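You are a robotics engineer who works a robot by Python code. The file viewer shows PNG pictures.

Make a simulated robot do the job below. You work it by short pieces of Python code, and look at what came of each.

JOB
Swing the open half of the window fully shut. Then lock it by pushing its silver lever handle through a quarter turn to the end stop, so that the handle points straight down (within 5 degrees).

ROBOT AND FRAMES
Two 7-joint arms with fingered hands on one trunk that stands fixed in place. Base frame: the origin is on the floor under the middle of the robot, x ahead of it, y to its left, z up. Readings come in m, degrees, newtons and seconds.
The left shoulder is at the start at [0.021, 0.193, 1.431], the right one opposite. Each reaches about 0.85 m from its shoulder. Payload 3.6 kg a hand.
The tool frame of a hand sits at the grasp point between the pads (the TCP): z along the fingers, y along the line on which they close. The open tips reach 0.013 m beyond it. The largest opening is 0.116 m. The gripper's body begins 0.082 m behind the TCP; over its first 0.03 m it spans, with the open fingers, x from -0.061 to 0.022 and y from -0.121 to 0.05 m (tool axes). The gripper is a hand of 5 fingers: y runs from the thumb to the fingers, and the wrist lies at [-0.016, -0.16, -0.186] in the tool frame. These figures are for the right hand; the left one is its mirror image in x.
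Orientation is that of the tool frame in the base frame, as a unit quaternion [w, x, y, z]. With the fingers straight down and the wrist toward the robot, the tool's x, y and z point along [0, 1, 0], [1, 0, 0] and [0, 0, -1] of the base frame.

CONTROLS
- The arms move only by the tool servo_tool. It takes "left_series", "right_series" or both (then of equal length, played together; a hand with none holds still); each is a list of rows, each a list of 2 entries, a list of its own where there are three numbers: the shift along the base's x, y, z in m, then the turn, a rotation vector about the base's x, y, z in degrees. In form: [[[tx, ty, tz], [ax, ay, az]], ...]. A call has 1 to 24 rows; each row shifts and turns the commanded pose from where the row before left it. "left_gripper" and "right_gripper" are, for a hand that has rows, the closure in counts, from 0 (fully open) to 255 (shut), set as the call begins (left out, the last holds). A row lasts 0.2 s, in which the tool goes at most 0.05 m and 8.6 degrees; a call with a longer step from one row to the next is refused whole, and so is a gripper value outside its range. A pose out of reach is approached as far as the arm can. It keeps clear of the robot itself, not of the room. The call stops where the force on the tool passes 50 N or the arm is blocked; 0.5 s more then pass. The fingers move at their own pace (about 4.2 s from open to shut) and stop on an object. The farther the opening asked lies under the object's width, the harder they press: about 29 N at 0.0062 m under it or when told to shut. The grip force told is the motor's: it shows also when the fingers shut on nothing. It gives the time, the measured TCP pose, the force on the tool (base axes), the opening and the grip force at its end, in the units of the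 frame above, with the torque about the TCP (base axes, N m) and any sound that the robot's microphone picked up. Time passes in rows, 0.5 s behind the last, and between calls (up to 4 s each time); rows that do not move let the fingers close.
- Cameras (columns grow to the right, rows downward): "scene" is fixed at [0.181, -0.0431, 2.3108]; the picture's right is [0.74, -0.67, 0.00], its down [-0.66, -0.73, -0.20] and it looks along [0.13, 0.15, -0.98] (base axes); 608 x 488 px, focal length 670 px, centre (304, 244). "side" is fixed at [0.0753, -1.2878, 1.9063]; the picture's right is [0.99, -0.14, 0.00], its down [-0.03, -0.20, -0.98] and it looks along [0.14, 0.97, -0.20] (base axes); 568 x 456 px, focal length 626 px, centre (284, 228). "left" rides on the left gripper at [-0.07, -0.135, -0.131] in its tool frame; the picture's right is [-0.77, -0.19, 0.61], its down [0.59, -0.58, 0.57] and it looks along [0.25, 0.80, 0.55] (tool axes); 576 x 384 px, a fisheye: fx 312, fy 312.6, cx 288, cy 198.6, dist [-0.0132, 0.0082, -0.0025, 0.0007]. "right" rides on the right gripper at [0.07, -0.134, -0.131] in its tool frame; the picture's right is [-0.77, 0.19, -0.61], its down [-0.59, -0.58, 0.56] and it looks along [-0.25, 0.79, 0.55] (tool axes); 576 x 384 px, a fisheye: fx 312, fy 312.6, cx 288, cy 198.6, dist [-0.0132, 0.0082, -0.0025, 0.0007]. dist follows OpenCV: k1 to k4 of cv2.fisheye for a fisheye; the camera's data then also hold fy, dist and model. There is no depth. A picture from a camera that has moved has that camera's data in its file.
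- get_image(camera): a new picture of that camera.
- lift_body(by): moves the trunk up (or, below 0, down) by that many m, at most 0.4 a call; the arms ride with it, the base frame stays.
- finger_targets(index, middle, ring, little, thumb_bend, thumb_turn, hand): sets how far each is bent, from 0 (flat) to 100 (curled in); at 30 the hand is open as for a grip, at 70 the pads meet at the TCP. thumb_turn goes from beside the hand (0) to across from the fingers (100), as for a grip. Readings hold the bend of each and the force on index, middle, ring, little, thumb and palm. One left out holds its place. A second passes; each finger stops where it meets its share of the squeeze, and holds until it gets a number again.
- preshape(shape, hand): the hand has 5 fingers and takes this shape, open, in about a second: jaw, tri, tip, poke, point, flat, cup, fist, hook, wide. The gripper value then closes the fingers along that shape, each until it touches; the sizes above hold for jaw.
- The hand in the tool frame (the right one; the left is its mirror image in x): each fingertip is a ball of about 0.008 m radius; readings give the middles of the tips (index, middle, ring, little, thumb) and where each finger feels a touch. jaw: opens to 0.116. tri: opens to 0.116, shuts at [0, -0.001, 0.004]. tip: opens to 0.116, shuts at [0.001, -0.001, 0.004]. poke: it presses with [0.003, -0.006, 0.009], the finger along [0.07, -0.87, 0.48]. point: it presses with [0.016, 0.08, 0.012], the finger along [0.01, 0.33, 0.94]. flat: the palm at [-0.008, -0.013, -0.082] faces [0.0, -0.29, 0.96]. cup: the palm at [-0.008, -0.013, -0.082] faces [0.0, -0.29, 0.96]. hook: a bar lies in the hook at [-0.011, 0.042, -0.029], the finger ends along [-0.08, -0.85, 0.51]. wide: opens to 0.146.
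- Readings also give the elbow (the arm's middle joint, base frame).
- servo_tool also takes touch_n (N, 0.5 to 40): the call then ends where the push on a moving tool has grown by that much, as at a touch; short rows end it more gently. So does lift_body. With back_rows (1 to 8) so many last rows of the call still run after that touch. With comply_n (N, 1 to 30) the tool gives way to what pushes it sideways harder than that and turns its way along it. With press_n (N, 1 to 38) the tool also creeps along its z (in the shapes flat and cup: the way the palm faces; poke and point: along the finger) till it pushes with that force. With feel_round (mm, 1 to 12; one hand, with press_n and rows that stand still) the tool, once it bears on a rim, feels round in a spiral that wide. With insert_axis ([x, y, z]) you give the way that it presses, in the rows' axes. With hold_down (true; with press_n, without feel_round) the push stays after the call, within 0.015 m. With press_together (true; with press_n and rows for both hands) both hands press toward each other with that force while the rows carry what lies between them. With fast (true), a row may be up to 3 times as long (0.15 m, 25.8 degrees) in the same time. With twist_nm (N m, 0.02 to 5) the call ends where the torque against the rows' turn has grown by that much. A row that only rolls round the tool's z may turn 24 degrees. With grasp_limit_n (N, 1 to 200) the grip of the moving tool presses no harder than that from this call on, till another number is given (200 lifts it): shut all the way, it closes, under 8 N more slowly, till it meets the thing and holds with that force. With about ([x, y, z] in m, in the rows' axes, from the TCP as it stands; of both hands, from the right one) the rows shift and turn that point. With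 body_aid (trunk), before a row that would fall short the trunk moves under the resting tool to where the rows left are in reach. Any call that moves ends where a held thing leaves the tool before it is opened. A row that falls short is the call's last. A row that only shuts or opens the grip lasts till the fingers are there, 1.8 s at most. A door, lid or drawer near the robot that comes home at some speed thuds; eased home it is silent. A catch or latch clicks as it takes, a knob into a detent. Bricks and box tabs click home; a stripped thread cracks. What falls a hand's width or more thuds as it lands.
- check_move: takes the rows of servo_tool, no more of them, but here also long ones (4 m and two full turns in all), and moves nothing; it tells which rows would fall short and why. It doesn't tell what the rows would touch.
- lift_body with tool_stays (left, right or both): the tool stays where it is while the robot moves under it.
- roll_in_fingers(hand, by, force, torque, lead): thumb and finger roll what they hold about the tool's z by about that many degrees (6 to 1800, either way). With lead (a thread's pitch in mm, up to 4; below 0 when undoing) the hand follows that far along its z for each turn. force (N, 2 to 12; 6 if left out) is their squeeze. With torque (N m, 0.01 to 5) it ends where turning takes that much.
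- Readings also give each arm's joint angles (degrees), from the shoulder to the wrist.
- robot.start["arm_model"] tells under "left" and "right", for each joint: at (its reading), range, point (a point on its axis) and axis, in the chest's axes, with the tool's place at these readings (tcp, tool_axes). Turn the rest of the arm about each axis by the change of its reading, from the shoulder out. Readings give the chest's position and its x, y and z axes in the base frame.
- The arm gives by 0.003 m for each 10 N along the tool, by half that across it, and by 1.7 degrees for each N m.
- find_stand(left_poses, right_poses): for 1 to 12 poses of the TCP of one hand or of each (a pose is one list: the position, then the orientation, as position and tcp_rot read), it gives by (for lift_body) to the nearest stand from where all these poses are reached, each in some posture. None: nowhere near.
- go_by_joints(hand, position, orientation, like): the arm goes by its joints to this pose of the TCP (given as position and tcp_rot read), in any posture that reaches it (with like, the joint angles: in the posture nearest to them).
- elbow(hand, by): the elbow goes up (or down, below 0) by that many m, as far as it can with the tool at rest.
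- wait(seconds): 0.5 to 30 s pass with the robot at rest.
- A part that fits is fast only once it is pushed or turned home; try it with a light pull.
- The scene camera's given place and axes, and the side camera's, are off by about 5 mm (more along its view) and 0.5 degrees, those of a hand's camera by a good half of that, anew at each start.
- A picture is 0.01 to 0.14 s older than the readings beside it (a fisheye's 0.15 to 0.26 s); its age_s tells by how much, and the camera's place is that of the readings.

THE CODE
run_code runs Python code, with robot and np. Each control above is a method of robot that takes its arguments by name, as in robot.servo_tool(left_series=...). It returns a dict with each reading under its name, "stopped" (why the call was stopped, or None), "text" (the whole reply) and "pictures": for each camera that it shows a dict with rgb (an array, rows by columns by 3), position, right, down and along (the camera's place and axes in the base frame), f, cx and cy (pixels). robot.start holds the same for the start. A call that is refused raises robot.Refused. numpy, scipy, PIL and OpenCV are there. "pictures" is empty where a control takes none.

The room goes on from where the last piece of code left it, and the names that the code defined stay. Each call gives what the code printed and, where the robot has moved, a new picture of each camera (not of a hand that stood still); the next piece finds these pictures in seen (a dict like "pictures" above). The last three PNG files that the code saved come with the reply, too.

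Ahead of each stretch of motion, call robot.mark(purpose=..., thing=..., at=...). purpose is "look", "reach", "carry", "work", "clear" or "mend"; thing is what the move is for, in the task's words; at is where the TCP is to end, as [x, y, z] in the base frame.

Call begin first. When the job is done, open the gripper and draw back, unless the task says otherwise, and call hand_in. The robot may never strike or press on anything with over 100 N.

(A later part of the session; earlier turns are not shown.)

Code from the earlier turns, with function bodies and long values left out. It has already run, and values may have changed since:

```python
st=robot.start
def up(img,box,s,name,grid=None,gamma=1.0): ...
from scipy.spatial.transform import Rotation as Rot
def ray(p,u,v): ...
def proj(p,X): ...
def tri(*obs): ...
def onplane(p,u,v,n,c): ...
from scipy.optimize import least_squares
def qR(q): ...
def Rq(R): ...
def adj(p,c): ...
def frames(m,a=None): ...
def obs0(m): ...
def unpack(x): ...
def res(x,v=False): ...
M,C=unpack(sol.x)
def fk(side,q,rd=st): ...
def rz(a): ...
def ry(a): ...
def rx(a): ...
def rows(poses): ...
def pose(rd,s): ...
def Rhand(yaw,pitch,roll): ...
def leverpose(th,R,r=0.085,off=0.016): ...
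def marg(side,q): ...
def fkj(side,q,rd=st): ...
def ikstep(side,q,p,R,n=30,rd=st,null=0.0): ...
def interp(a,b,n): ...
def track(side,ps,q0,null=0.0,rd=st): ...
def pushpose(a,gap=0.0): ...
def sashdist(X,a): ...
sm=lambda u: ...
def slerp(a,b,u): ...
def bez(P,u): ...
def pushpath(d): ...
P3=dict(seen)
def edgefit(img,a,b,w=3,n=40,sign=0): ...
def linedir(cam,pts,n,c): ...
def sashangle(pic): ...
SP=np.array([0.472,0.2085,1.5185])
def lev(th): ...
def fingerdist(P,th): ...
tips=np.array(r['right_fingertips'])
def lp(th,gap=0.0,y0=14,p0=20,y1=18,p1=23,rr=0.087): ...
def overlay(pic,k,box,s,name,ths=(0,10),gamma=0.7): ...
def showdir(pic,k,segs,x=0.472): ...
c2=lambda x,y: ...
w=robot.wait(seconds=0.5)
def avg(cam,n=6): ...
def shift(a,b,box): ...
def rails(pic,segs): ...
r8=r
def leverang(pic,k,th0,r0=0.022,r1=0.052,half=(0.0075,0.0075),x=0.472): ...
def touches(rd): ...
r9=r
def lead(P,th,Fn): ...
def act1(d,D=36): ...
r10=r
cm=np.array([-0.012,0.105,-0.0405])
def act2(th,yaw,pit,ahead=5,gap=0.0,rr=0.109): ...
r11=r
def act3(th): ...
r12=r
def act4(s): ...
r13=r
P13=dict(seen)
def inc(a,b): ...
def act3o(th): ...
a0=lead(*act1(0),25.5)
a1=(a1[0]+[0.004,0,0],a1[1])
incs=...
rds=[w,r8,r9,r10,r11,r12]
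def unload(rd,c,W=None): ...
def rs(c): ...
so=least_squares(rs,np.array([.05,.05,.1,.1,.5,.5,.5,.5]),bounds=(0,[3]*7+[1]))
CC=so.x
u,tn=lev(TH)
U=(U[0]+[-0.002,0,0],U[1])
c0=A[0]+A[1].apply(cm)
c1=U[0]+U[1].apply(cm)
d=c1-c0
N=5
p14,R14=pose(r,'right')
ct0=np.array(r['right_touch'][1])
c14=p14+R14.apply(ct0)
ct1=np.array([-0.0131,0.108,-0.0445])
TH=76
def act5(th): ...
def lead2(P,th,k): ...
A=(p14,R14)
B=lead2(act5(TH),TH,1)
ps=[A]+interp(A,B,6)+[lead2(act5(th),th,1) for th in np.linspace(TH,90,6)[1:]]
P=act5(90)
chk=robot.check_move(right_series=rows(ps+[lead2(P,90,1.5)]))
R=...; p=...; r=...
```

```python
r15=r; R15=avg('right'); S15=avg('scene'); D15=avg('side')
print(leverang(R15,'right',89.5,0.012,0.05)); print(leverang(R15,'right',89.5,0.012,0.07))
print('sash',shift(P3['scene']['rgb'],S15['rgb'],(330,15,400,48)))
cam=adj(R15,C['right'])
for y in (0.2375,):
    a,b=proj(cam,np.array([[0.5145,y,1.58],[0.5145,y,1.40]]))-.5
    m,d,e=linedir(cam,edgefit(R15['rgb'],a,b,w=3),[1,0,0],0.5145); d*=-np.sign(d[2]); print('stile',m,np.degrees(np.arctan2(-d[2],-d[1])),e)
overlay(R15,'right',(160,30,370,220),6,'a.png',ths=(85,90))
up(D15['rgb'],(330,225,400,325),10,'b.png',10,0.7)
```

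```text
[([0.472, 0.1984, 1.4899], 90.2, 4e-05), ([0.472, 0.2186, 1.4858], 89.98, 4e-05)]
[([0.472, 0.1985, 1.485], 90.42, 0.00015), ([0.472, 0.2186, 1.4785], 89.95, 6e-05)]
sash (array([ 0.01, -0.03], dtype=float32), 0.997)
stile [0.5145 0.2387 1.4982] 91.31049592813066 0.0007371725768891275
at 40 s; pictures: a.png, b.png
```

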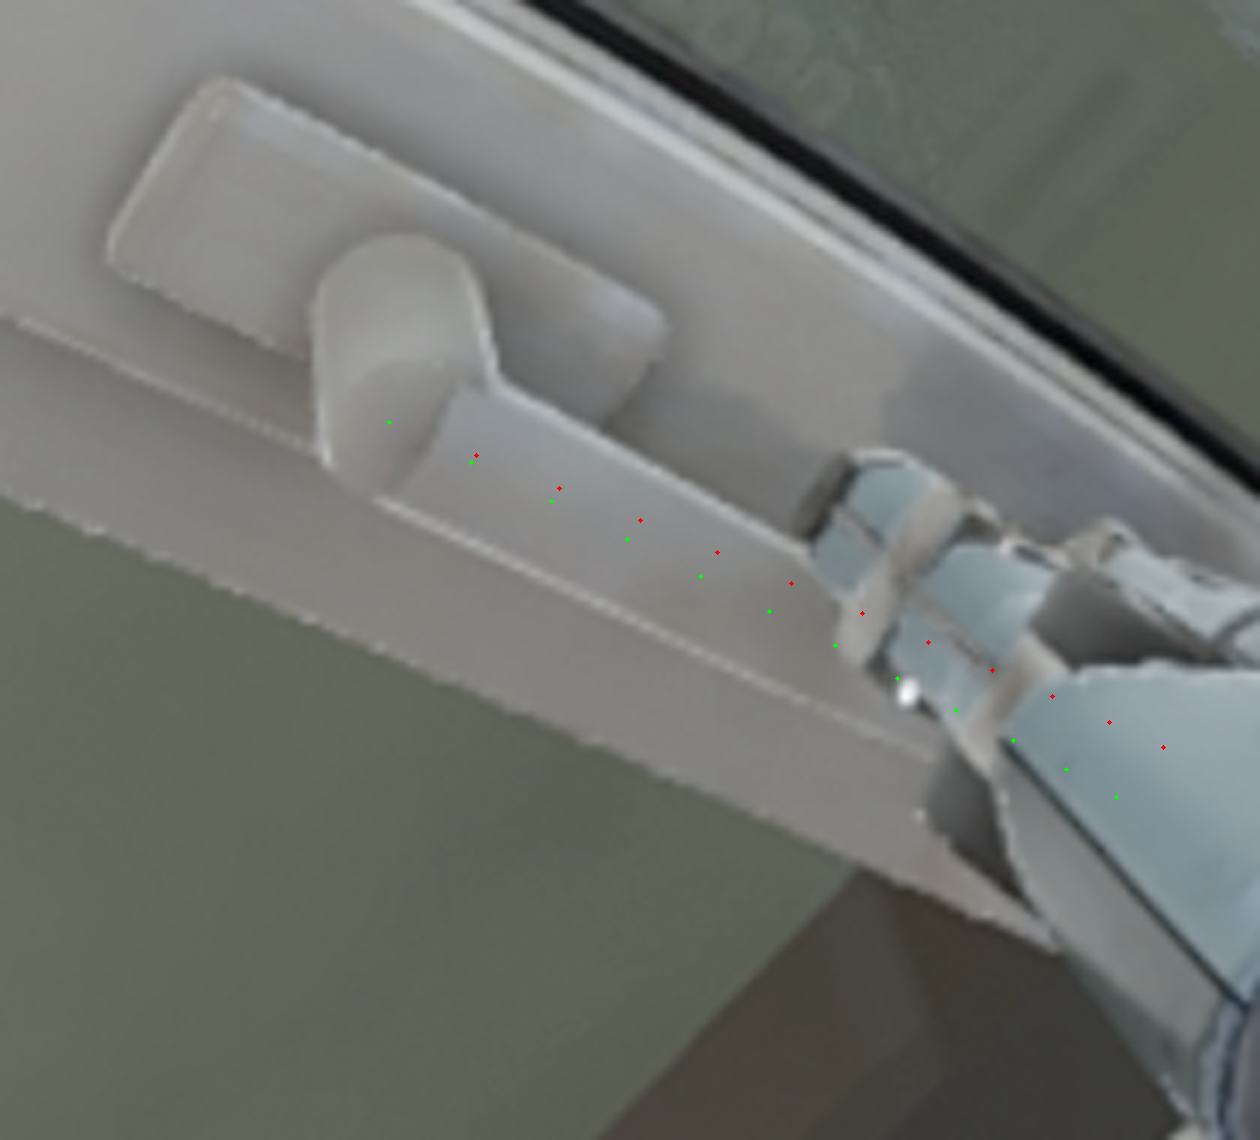

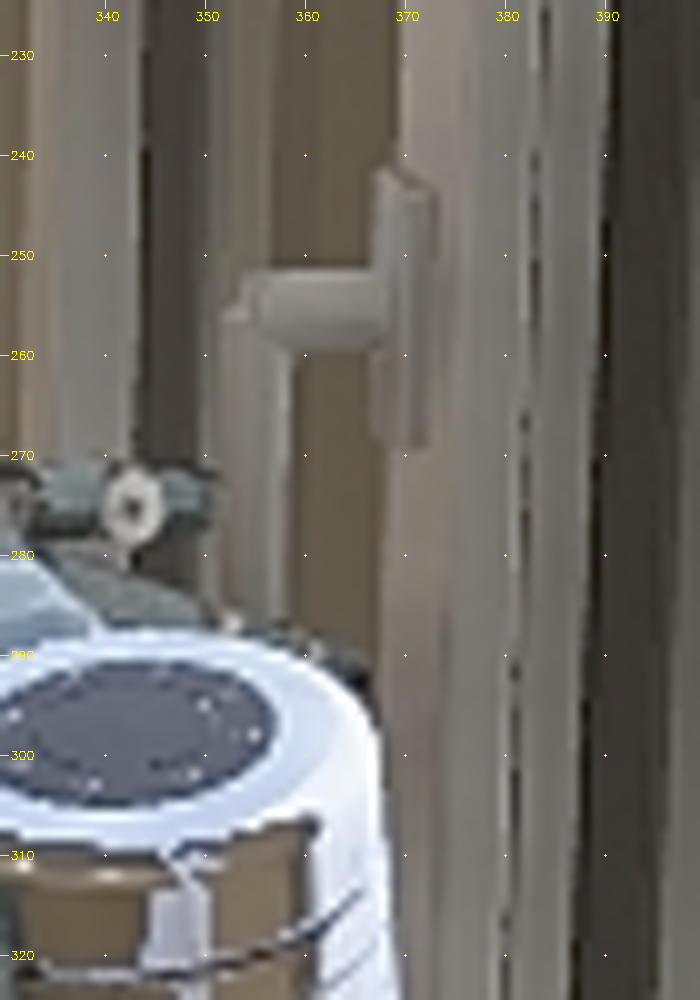

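```python
A=lead2(pose(r15,'right'),90,1.15); tp=np.array([-0.0117,0.1275,-0.0311])
t0=A[0]+A[1].apply(tp); RE=act2(80,26,36,0)[1]; t1=np.array([0.415,0.125,1.43]); print(t0)
N=12; ps=[A]
for i in range(1,N+1):
    s=sm(i/N); R=slerp(A[1],RE,s**1.5); t=bez([t0,[t0[0]+0.012,0.19,t0[2]],[0.49,0.135,t0[2]+0.005],t1],s); ps.append((t-R.apply(tp),R))
print(np.array([p+R.apply(tp) for p,R in ps]).round(3).tolist()); print((ps[-1][0]+ps[-1][1].apply(tips)))
AL=pose(r15,'left'); dl=np.array([-0.135,0.03,0]); pl=[(AL[0]+dl*sm(max(0,i-2)/(N-2)),AL[1]) for i in range(N+1)]
track('right',[pose(r15,'right'),ps[6],ps[-1]],r15['right_joint angles'],0.0,r15)
chk=robot.check_move(right_series=rows(ps),left_series=rows(pl)); print(chk['text'])
if chk['text'].startswith('every'):
    robot.mark(purpose="clear",thing="silver lever handle",at=ps[-1][0].tolist())
    r=robot.servo_tool(right_series=rows(ps),left_series=rows(pl),left_gripper=0); print(r['text'])
```

```text
[0.4862 0.2453 1.3931]
[[0.486, 0.245, 1.393], [0.487, 0.242, 1.393], [0.489, 0.233, 1.393], [0.49, 0.22, 1.394], [0.491, 0.203, 1.394], [0.489, 0.185, 1.396], [0.483, 0.168, 1.4], [0.474, 0.153, 1.404], [0.461, 0.141, 1.41], [0.445, 0.133, 1.417], [0.431, 0.128, 1.423], [0.419, 0.126, 1.428], [0.415, 0.125, 1.43]]
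[[0.4165 0.1299 1.4573]
 [0.4152 0.1254 1.4286]
 [0.3959 0.1108 1.4172]
 [0.361  0.0882 1.4169]
 [0.38   0.1148 1.5206]]
   [0.372 0.196 1.465] [  95.   38.  -59.  131. -132.   70.   -3.] marg 13.0 elb [ 0.34 -0.27  1.51] wr [0.24 0.   1.55]
   [0.302 0.152 1.493] [ 104.   47.  -50.  135. -102.   72.  -16.] marg 9.0 elb [ 0.31 -0.3   1.58] wr [ 0.2  -0.03  1.62]
every row is in reach
left fingertips at the last pose, as now bent (base frame): [[0.322, 0.227, 1.787], [0.322, 0.24, 1.778], [0.32, 0.258, 1.781], [0.321, 0.27, 1.786], [0.36, 0.193, 1.768]]
right fingertips at the last pose, as now bent (base frame): [[0.412, 0.133, 1.458], [0.414, 0.126, 1.429], [0.392, 0.114, 1.417], [0.357, 0.092, 1.416], [0.379, 0.114, 1.521]]
time_s: 43.3
left_position: [0.3654, 0.2177, 1.7413]
left_tcp_rot: [0.184, 0.779, 0.584, 0.138]
left_wrist_force: [-0.1, -0.1, -0.2]
left_moment: [0.0, 0.02, -0.01]
left_finger_gap: 0.1082
left_grasp_force: 0.0
left_shape: fist
left_bend: [100.0, 100.0, 100.0, 100.0, 100.0, 80.0]
left_finger forces: [0.0, 0.0, 0.1, 0.1, 0.1, 0.1]
left_fingertips: [[-0.003, -0.0198, -0.0606], [0.0096, -0.0271, -0.0523], [0.0266, -0.0318, -0.0603], [0.037, -0.0319, -0.0662], [-0.0247, 0.0128, -0.0233]]
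left_joint angles: [12.3, 123.5, 51.3, 97.6, 114.1, -66.5, 27.3]
left_elbow: [0.0189, 0.4386, 1.6249]
right_position: [0.301, 0.1546, 1.4961]
right_tcp_rot: [-0.556, 0.653, 0.469, 0.212]
right_wrist_force: [0.5, -0.4, 1.1]
right_moment: [0.02, 0.0, -0.02]
right_finger_gap: 0.108
right_grasp_force: 0.0
right_shape: flat
right_bend: [0.0, 0.0, 0.0, 0.0, 74.0, 0.0]
right_finger forces: [0.1, 0.0, 0.0, 0.1, 0.1, 0.1]
right_fingertips: [[0.013, 0.1152, -0.0364], [-0.0124, 0.1292, -0.0313], [-0.0361, 0.1166, -0.0346], [-0.0612, 0.0857, -0.0466], [0.0407, 0.0513, -0.0623]]
right_joint angles: [104.5, 49.7, -50.0, 136.2, -101.1, 69.8, -12.9]
right_elbow: [0.3029, -0.3017, 1.5802]
left joints allow a turn about the tool's z of: [70.0, -60.0]
right joints allow a turn about the tool's z of: [280.0, -10.0]
trunk travel left (down, up): [-0.623, 0.14]
chest position: [0.0015, 0.0, 1.4294]
chest axes: [[1.0, 0.0, -0.0053], [0.0, 1.0, -0.0002], [0.0053, 0.0002, 1.0]]
at 43 s; pictures: scene, right, left, side
```

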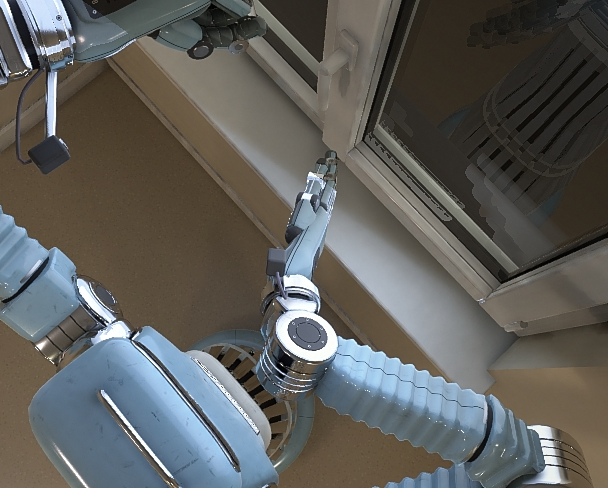

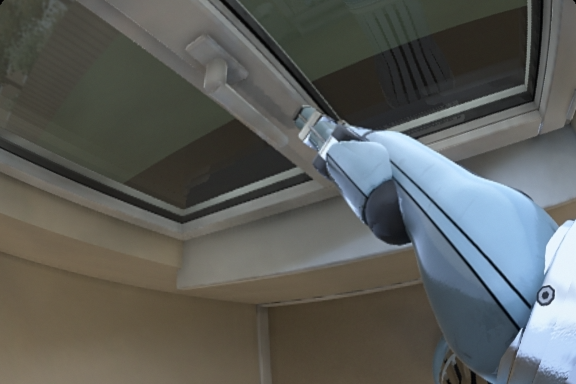

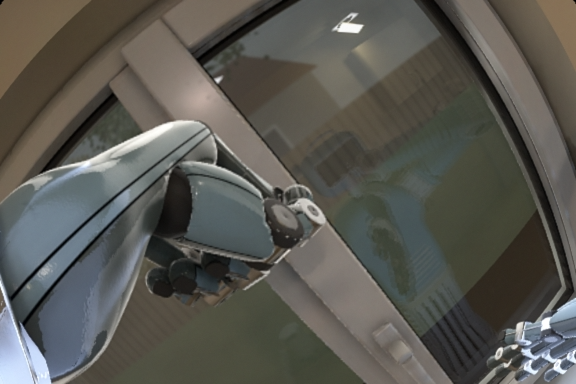

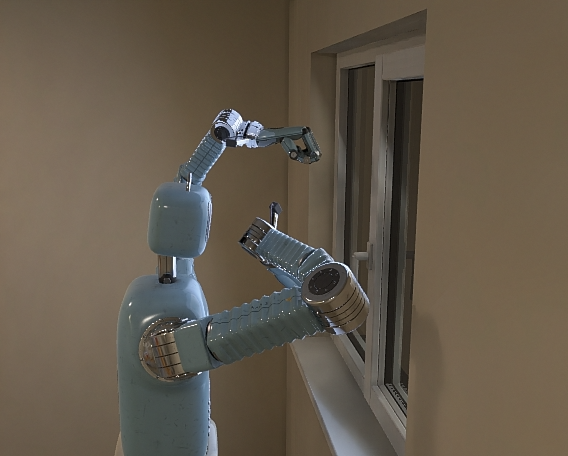

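```python
robot.mark(purpose="clear",thing="open half of the window",at=list(r['left_position']))
r=robot.preshape(shape='jaw',hand='left'); print({k:r[k] for k in('stopped','left_wrist_force','right_wrist_force','left_bend','left_finger_gap')})
RF=avg('right'); SF=avg('scene')
print(leverang(RF,'right',90,0.02,0.115,half=(0.009,0.009)))
print('sash',shift(P3['scene']['rgb'],SF['rgb'],(330,15,400,48))); rails(SF,[('frame foot',(262,67),(318,127),M['zs']),('gasket',(368,146),(498,284),M['zb']+M['wg'])])
overlay(RF,'right',(160,20,340,180),6,'a.png',ths=(85,90,95))
```

```text
{'stopped': None, 'left_wrist_force': [0.0, -0.3, 0.7], 'right_wrist_force': [0.3, -0.9, 0.1], 'left_bend': [33.0, 33.0, 37.0, 39.0, 37.0, 95.0], 'left_finger_gap': 0.102}
[([0.472, 0.1977, 1.4585], 90.41, 0.00022), ([0.472, 0.2232, 1.4469], 90.37, 0.00013)]
sash (array([-0.91,  0.84], dtype=float32), 0.993)
frame foot [0.5345 0.348  1.0866] -0.03 7e-05
gasket [ 0.5489 -0.0043  1.18  ] 0.22 9e-05
at 45 s; pictures: scene, left, side, a.png
```

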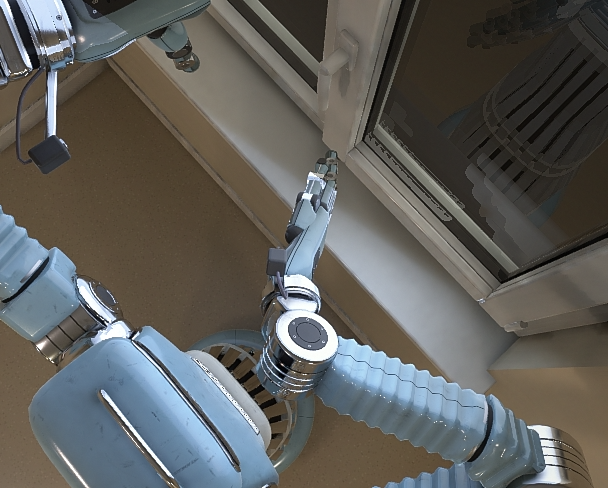

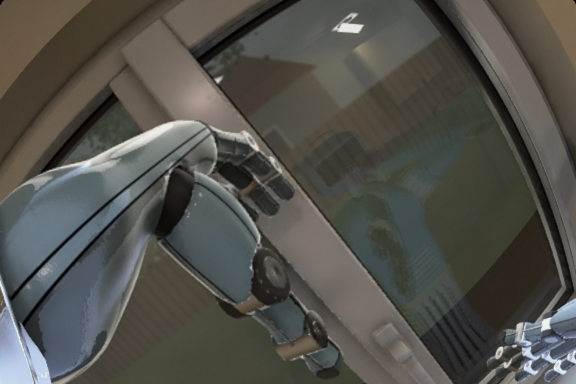

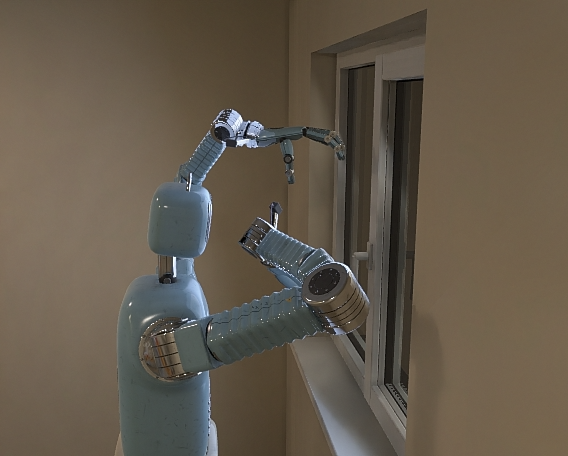

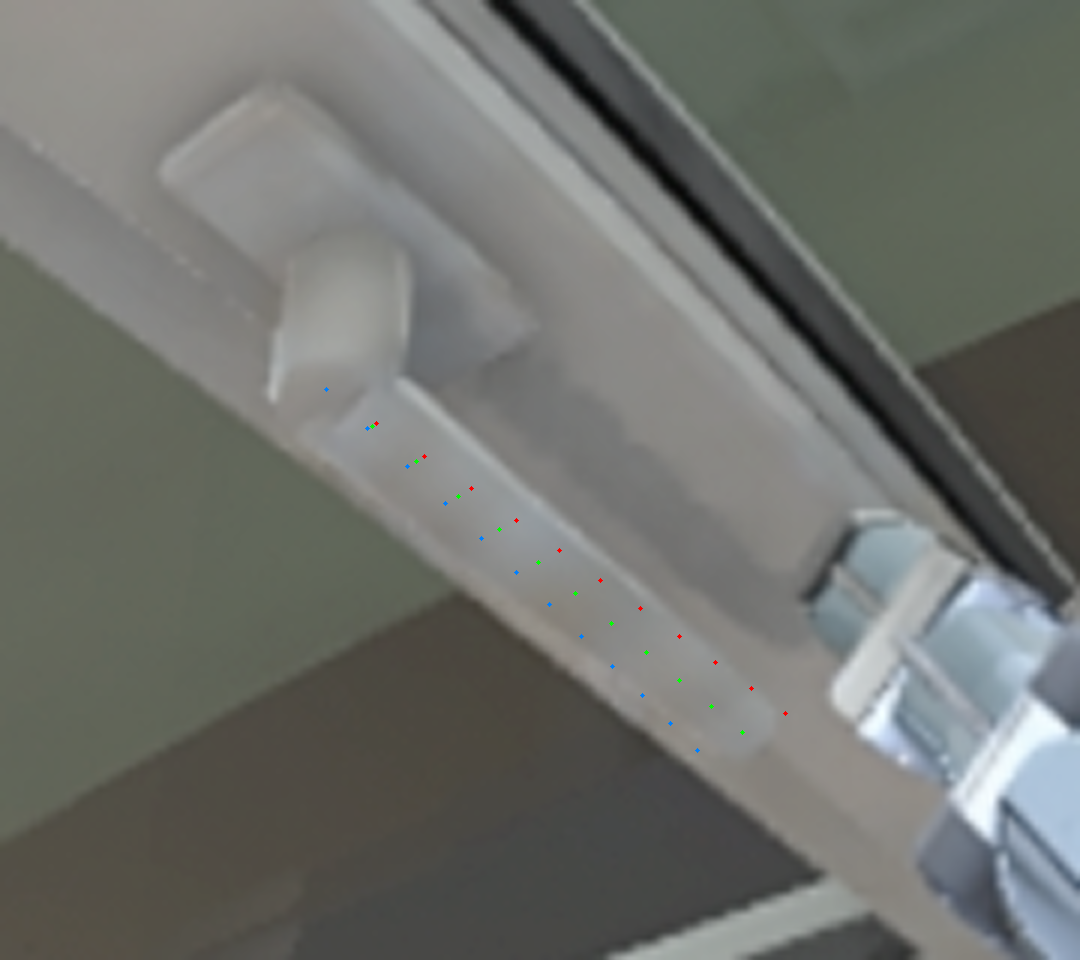

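```python
w2=robot.wait(seconds=2)
SF2=avg('scene'); print('sash since last',shift(SF['rgb'],SF2['rgb'],(330,15,400,48))); rails(SF2,[('frame foot',(262,67),(318,127),M['zs']),('gasket',(368,146),(498,284),M['zb']+M['wg'])])
print(leverang(avg('right'),'right',90,0.02,0.115,half=(0.009,0.009)))
```

```text
sash since last (array([ 0.01, -0.01], dtype=float32), 1.0)
frame foot [0.5345 0.3499 1.0866] -0.02 8e-05
gasket [ 0.5489 -0.0034  1.18  ] 0.23 8e-05
[([0.472, 0.1978, 1.4586], 90.29, 0.0002), ([0.472, 0.2232, 1.4469], 90.41, 0.00012)]
at 47 s; pictures: scene, side
```

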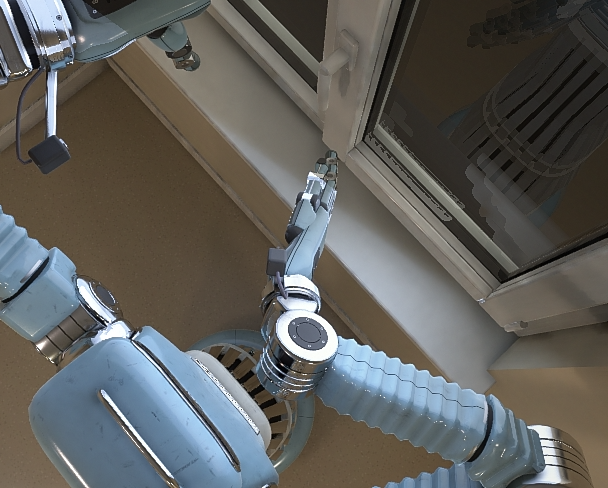

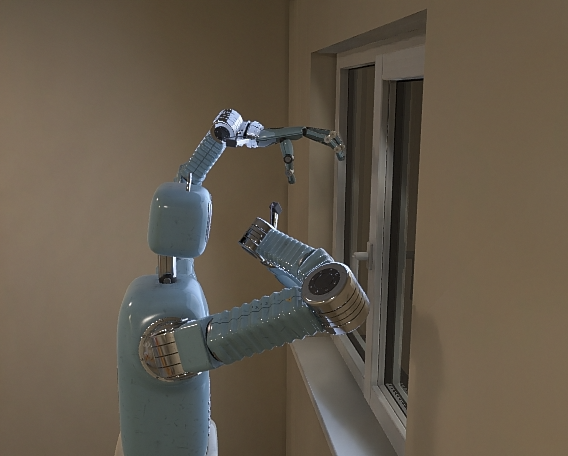

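Request:
hand_in()

```text
Handed in.
```

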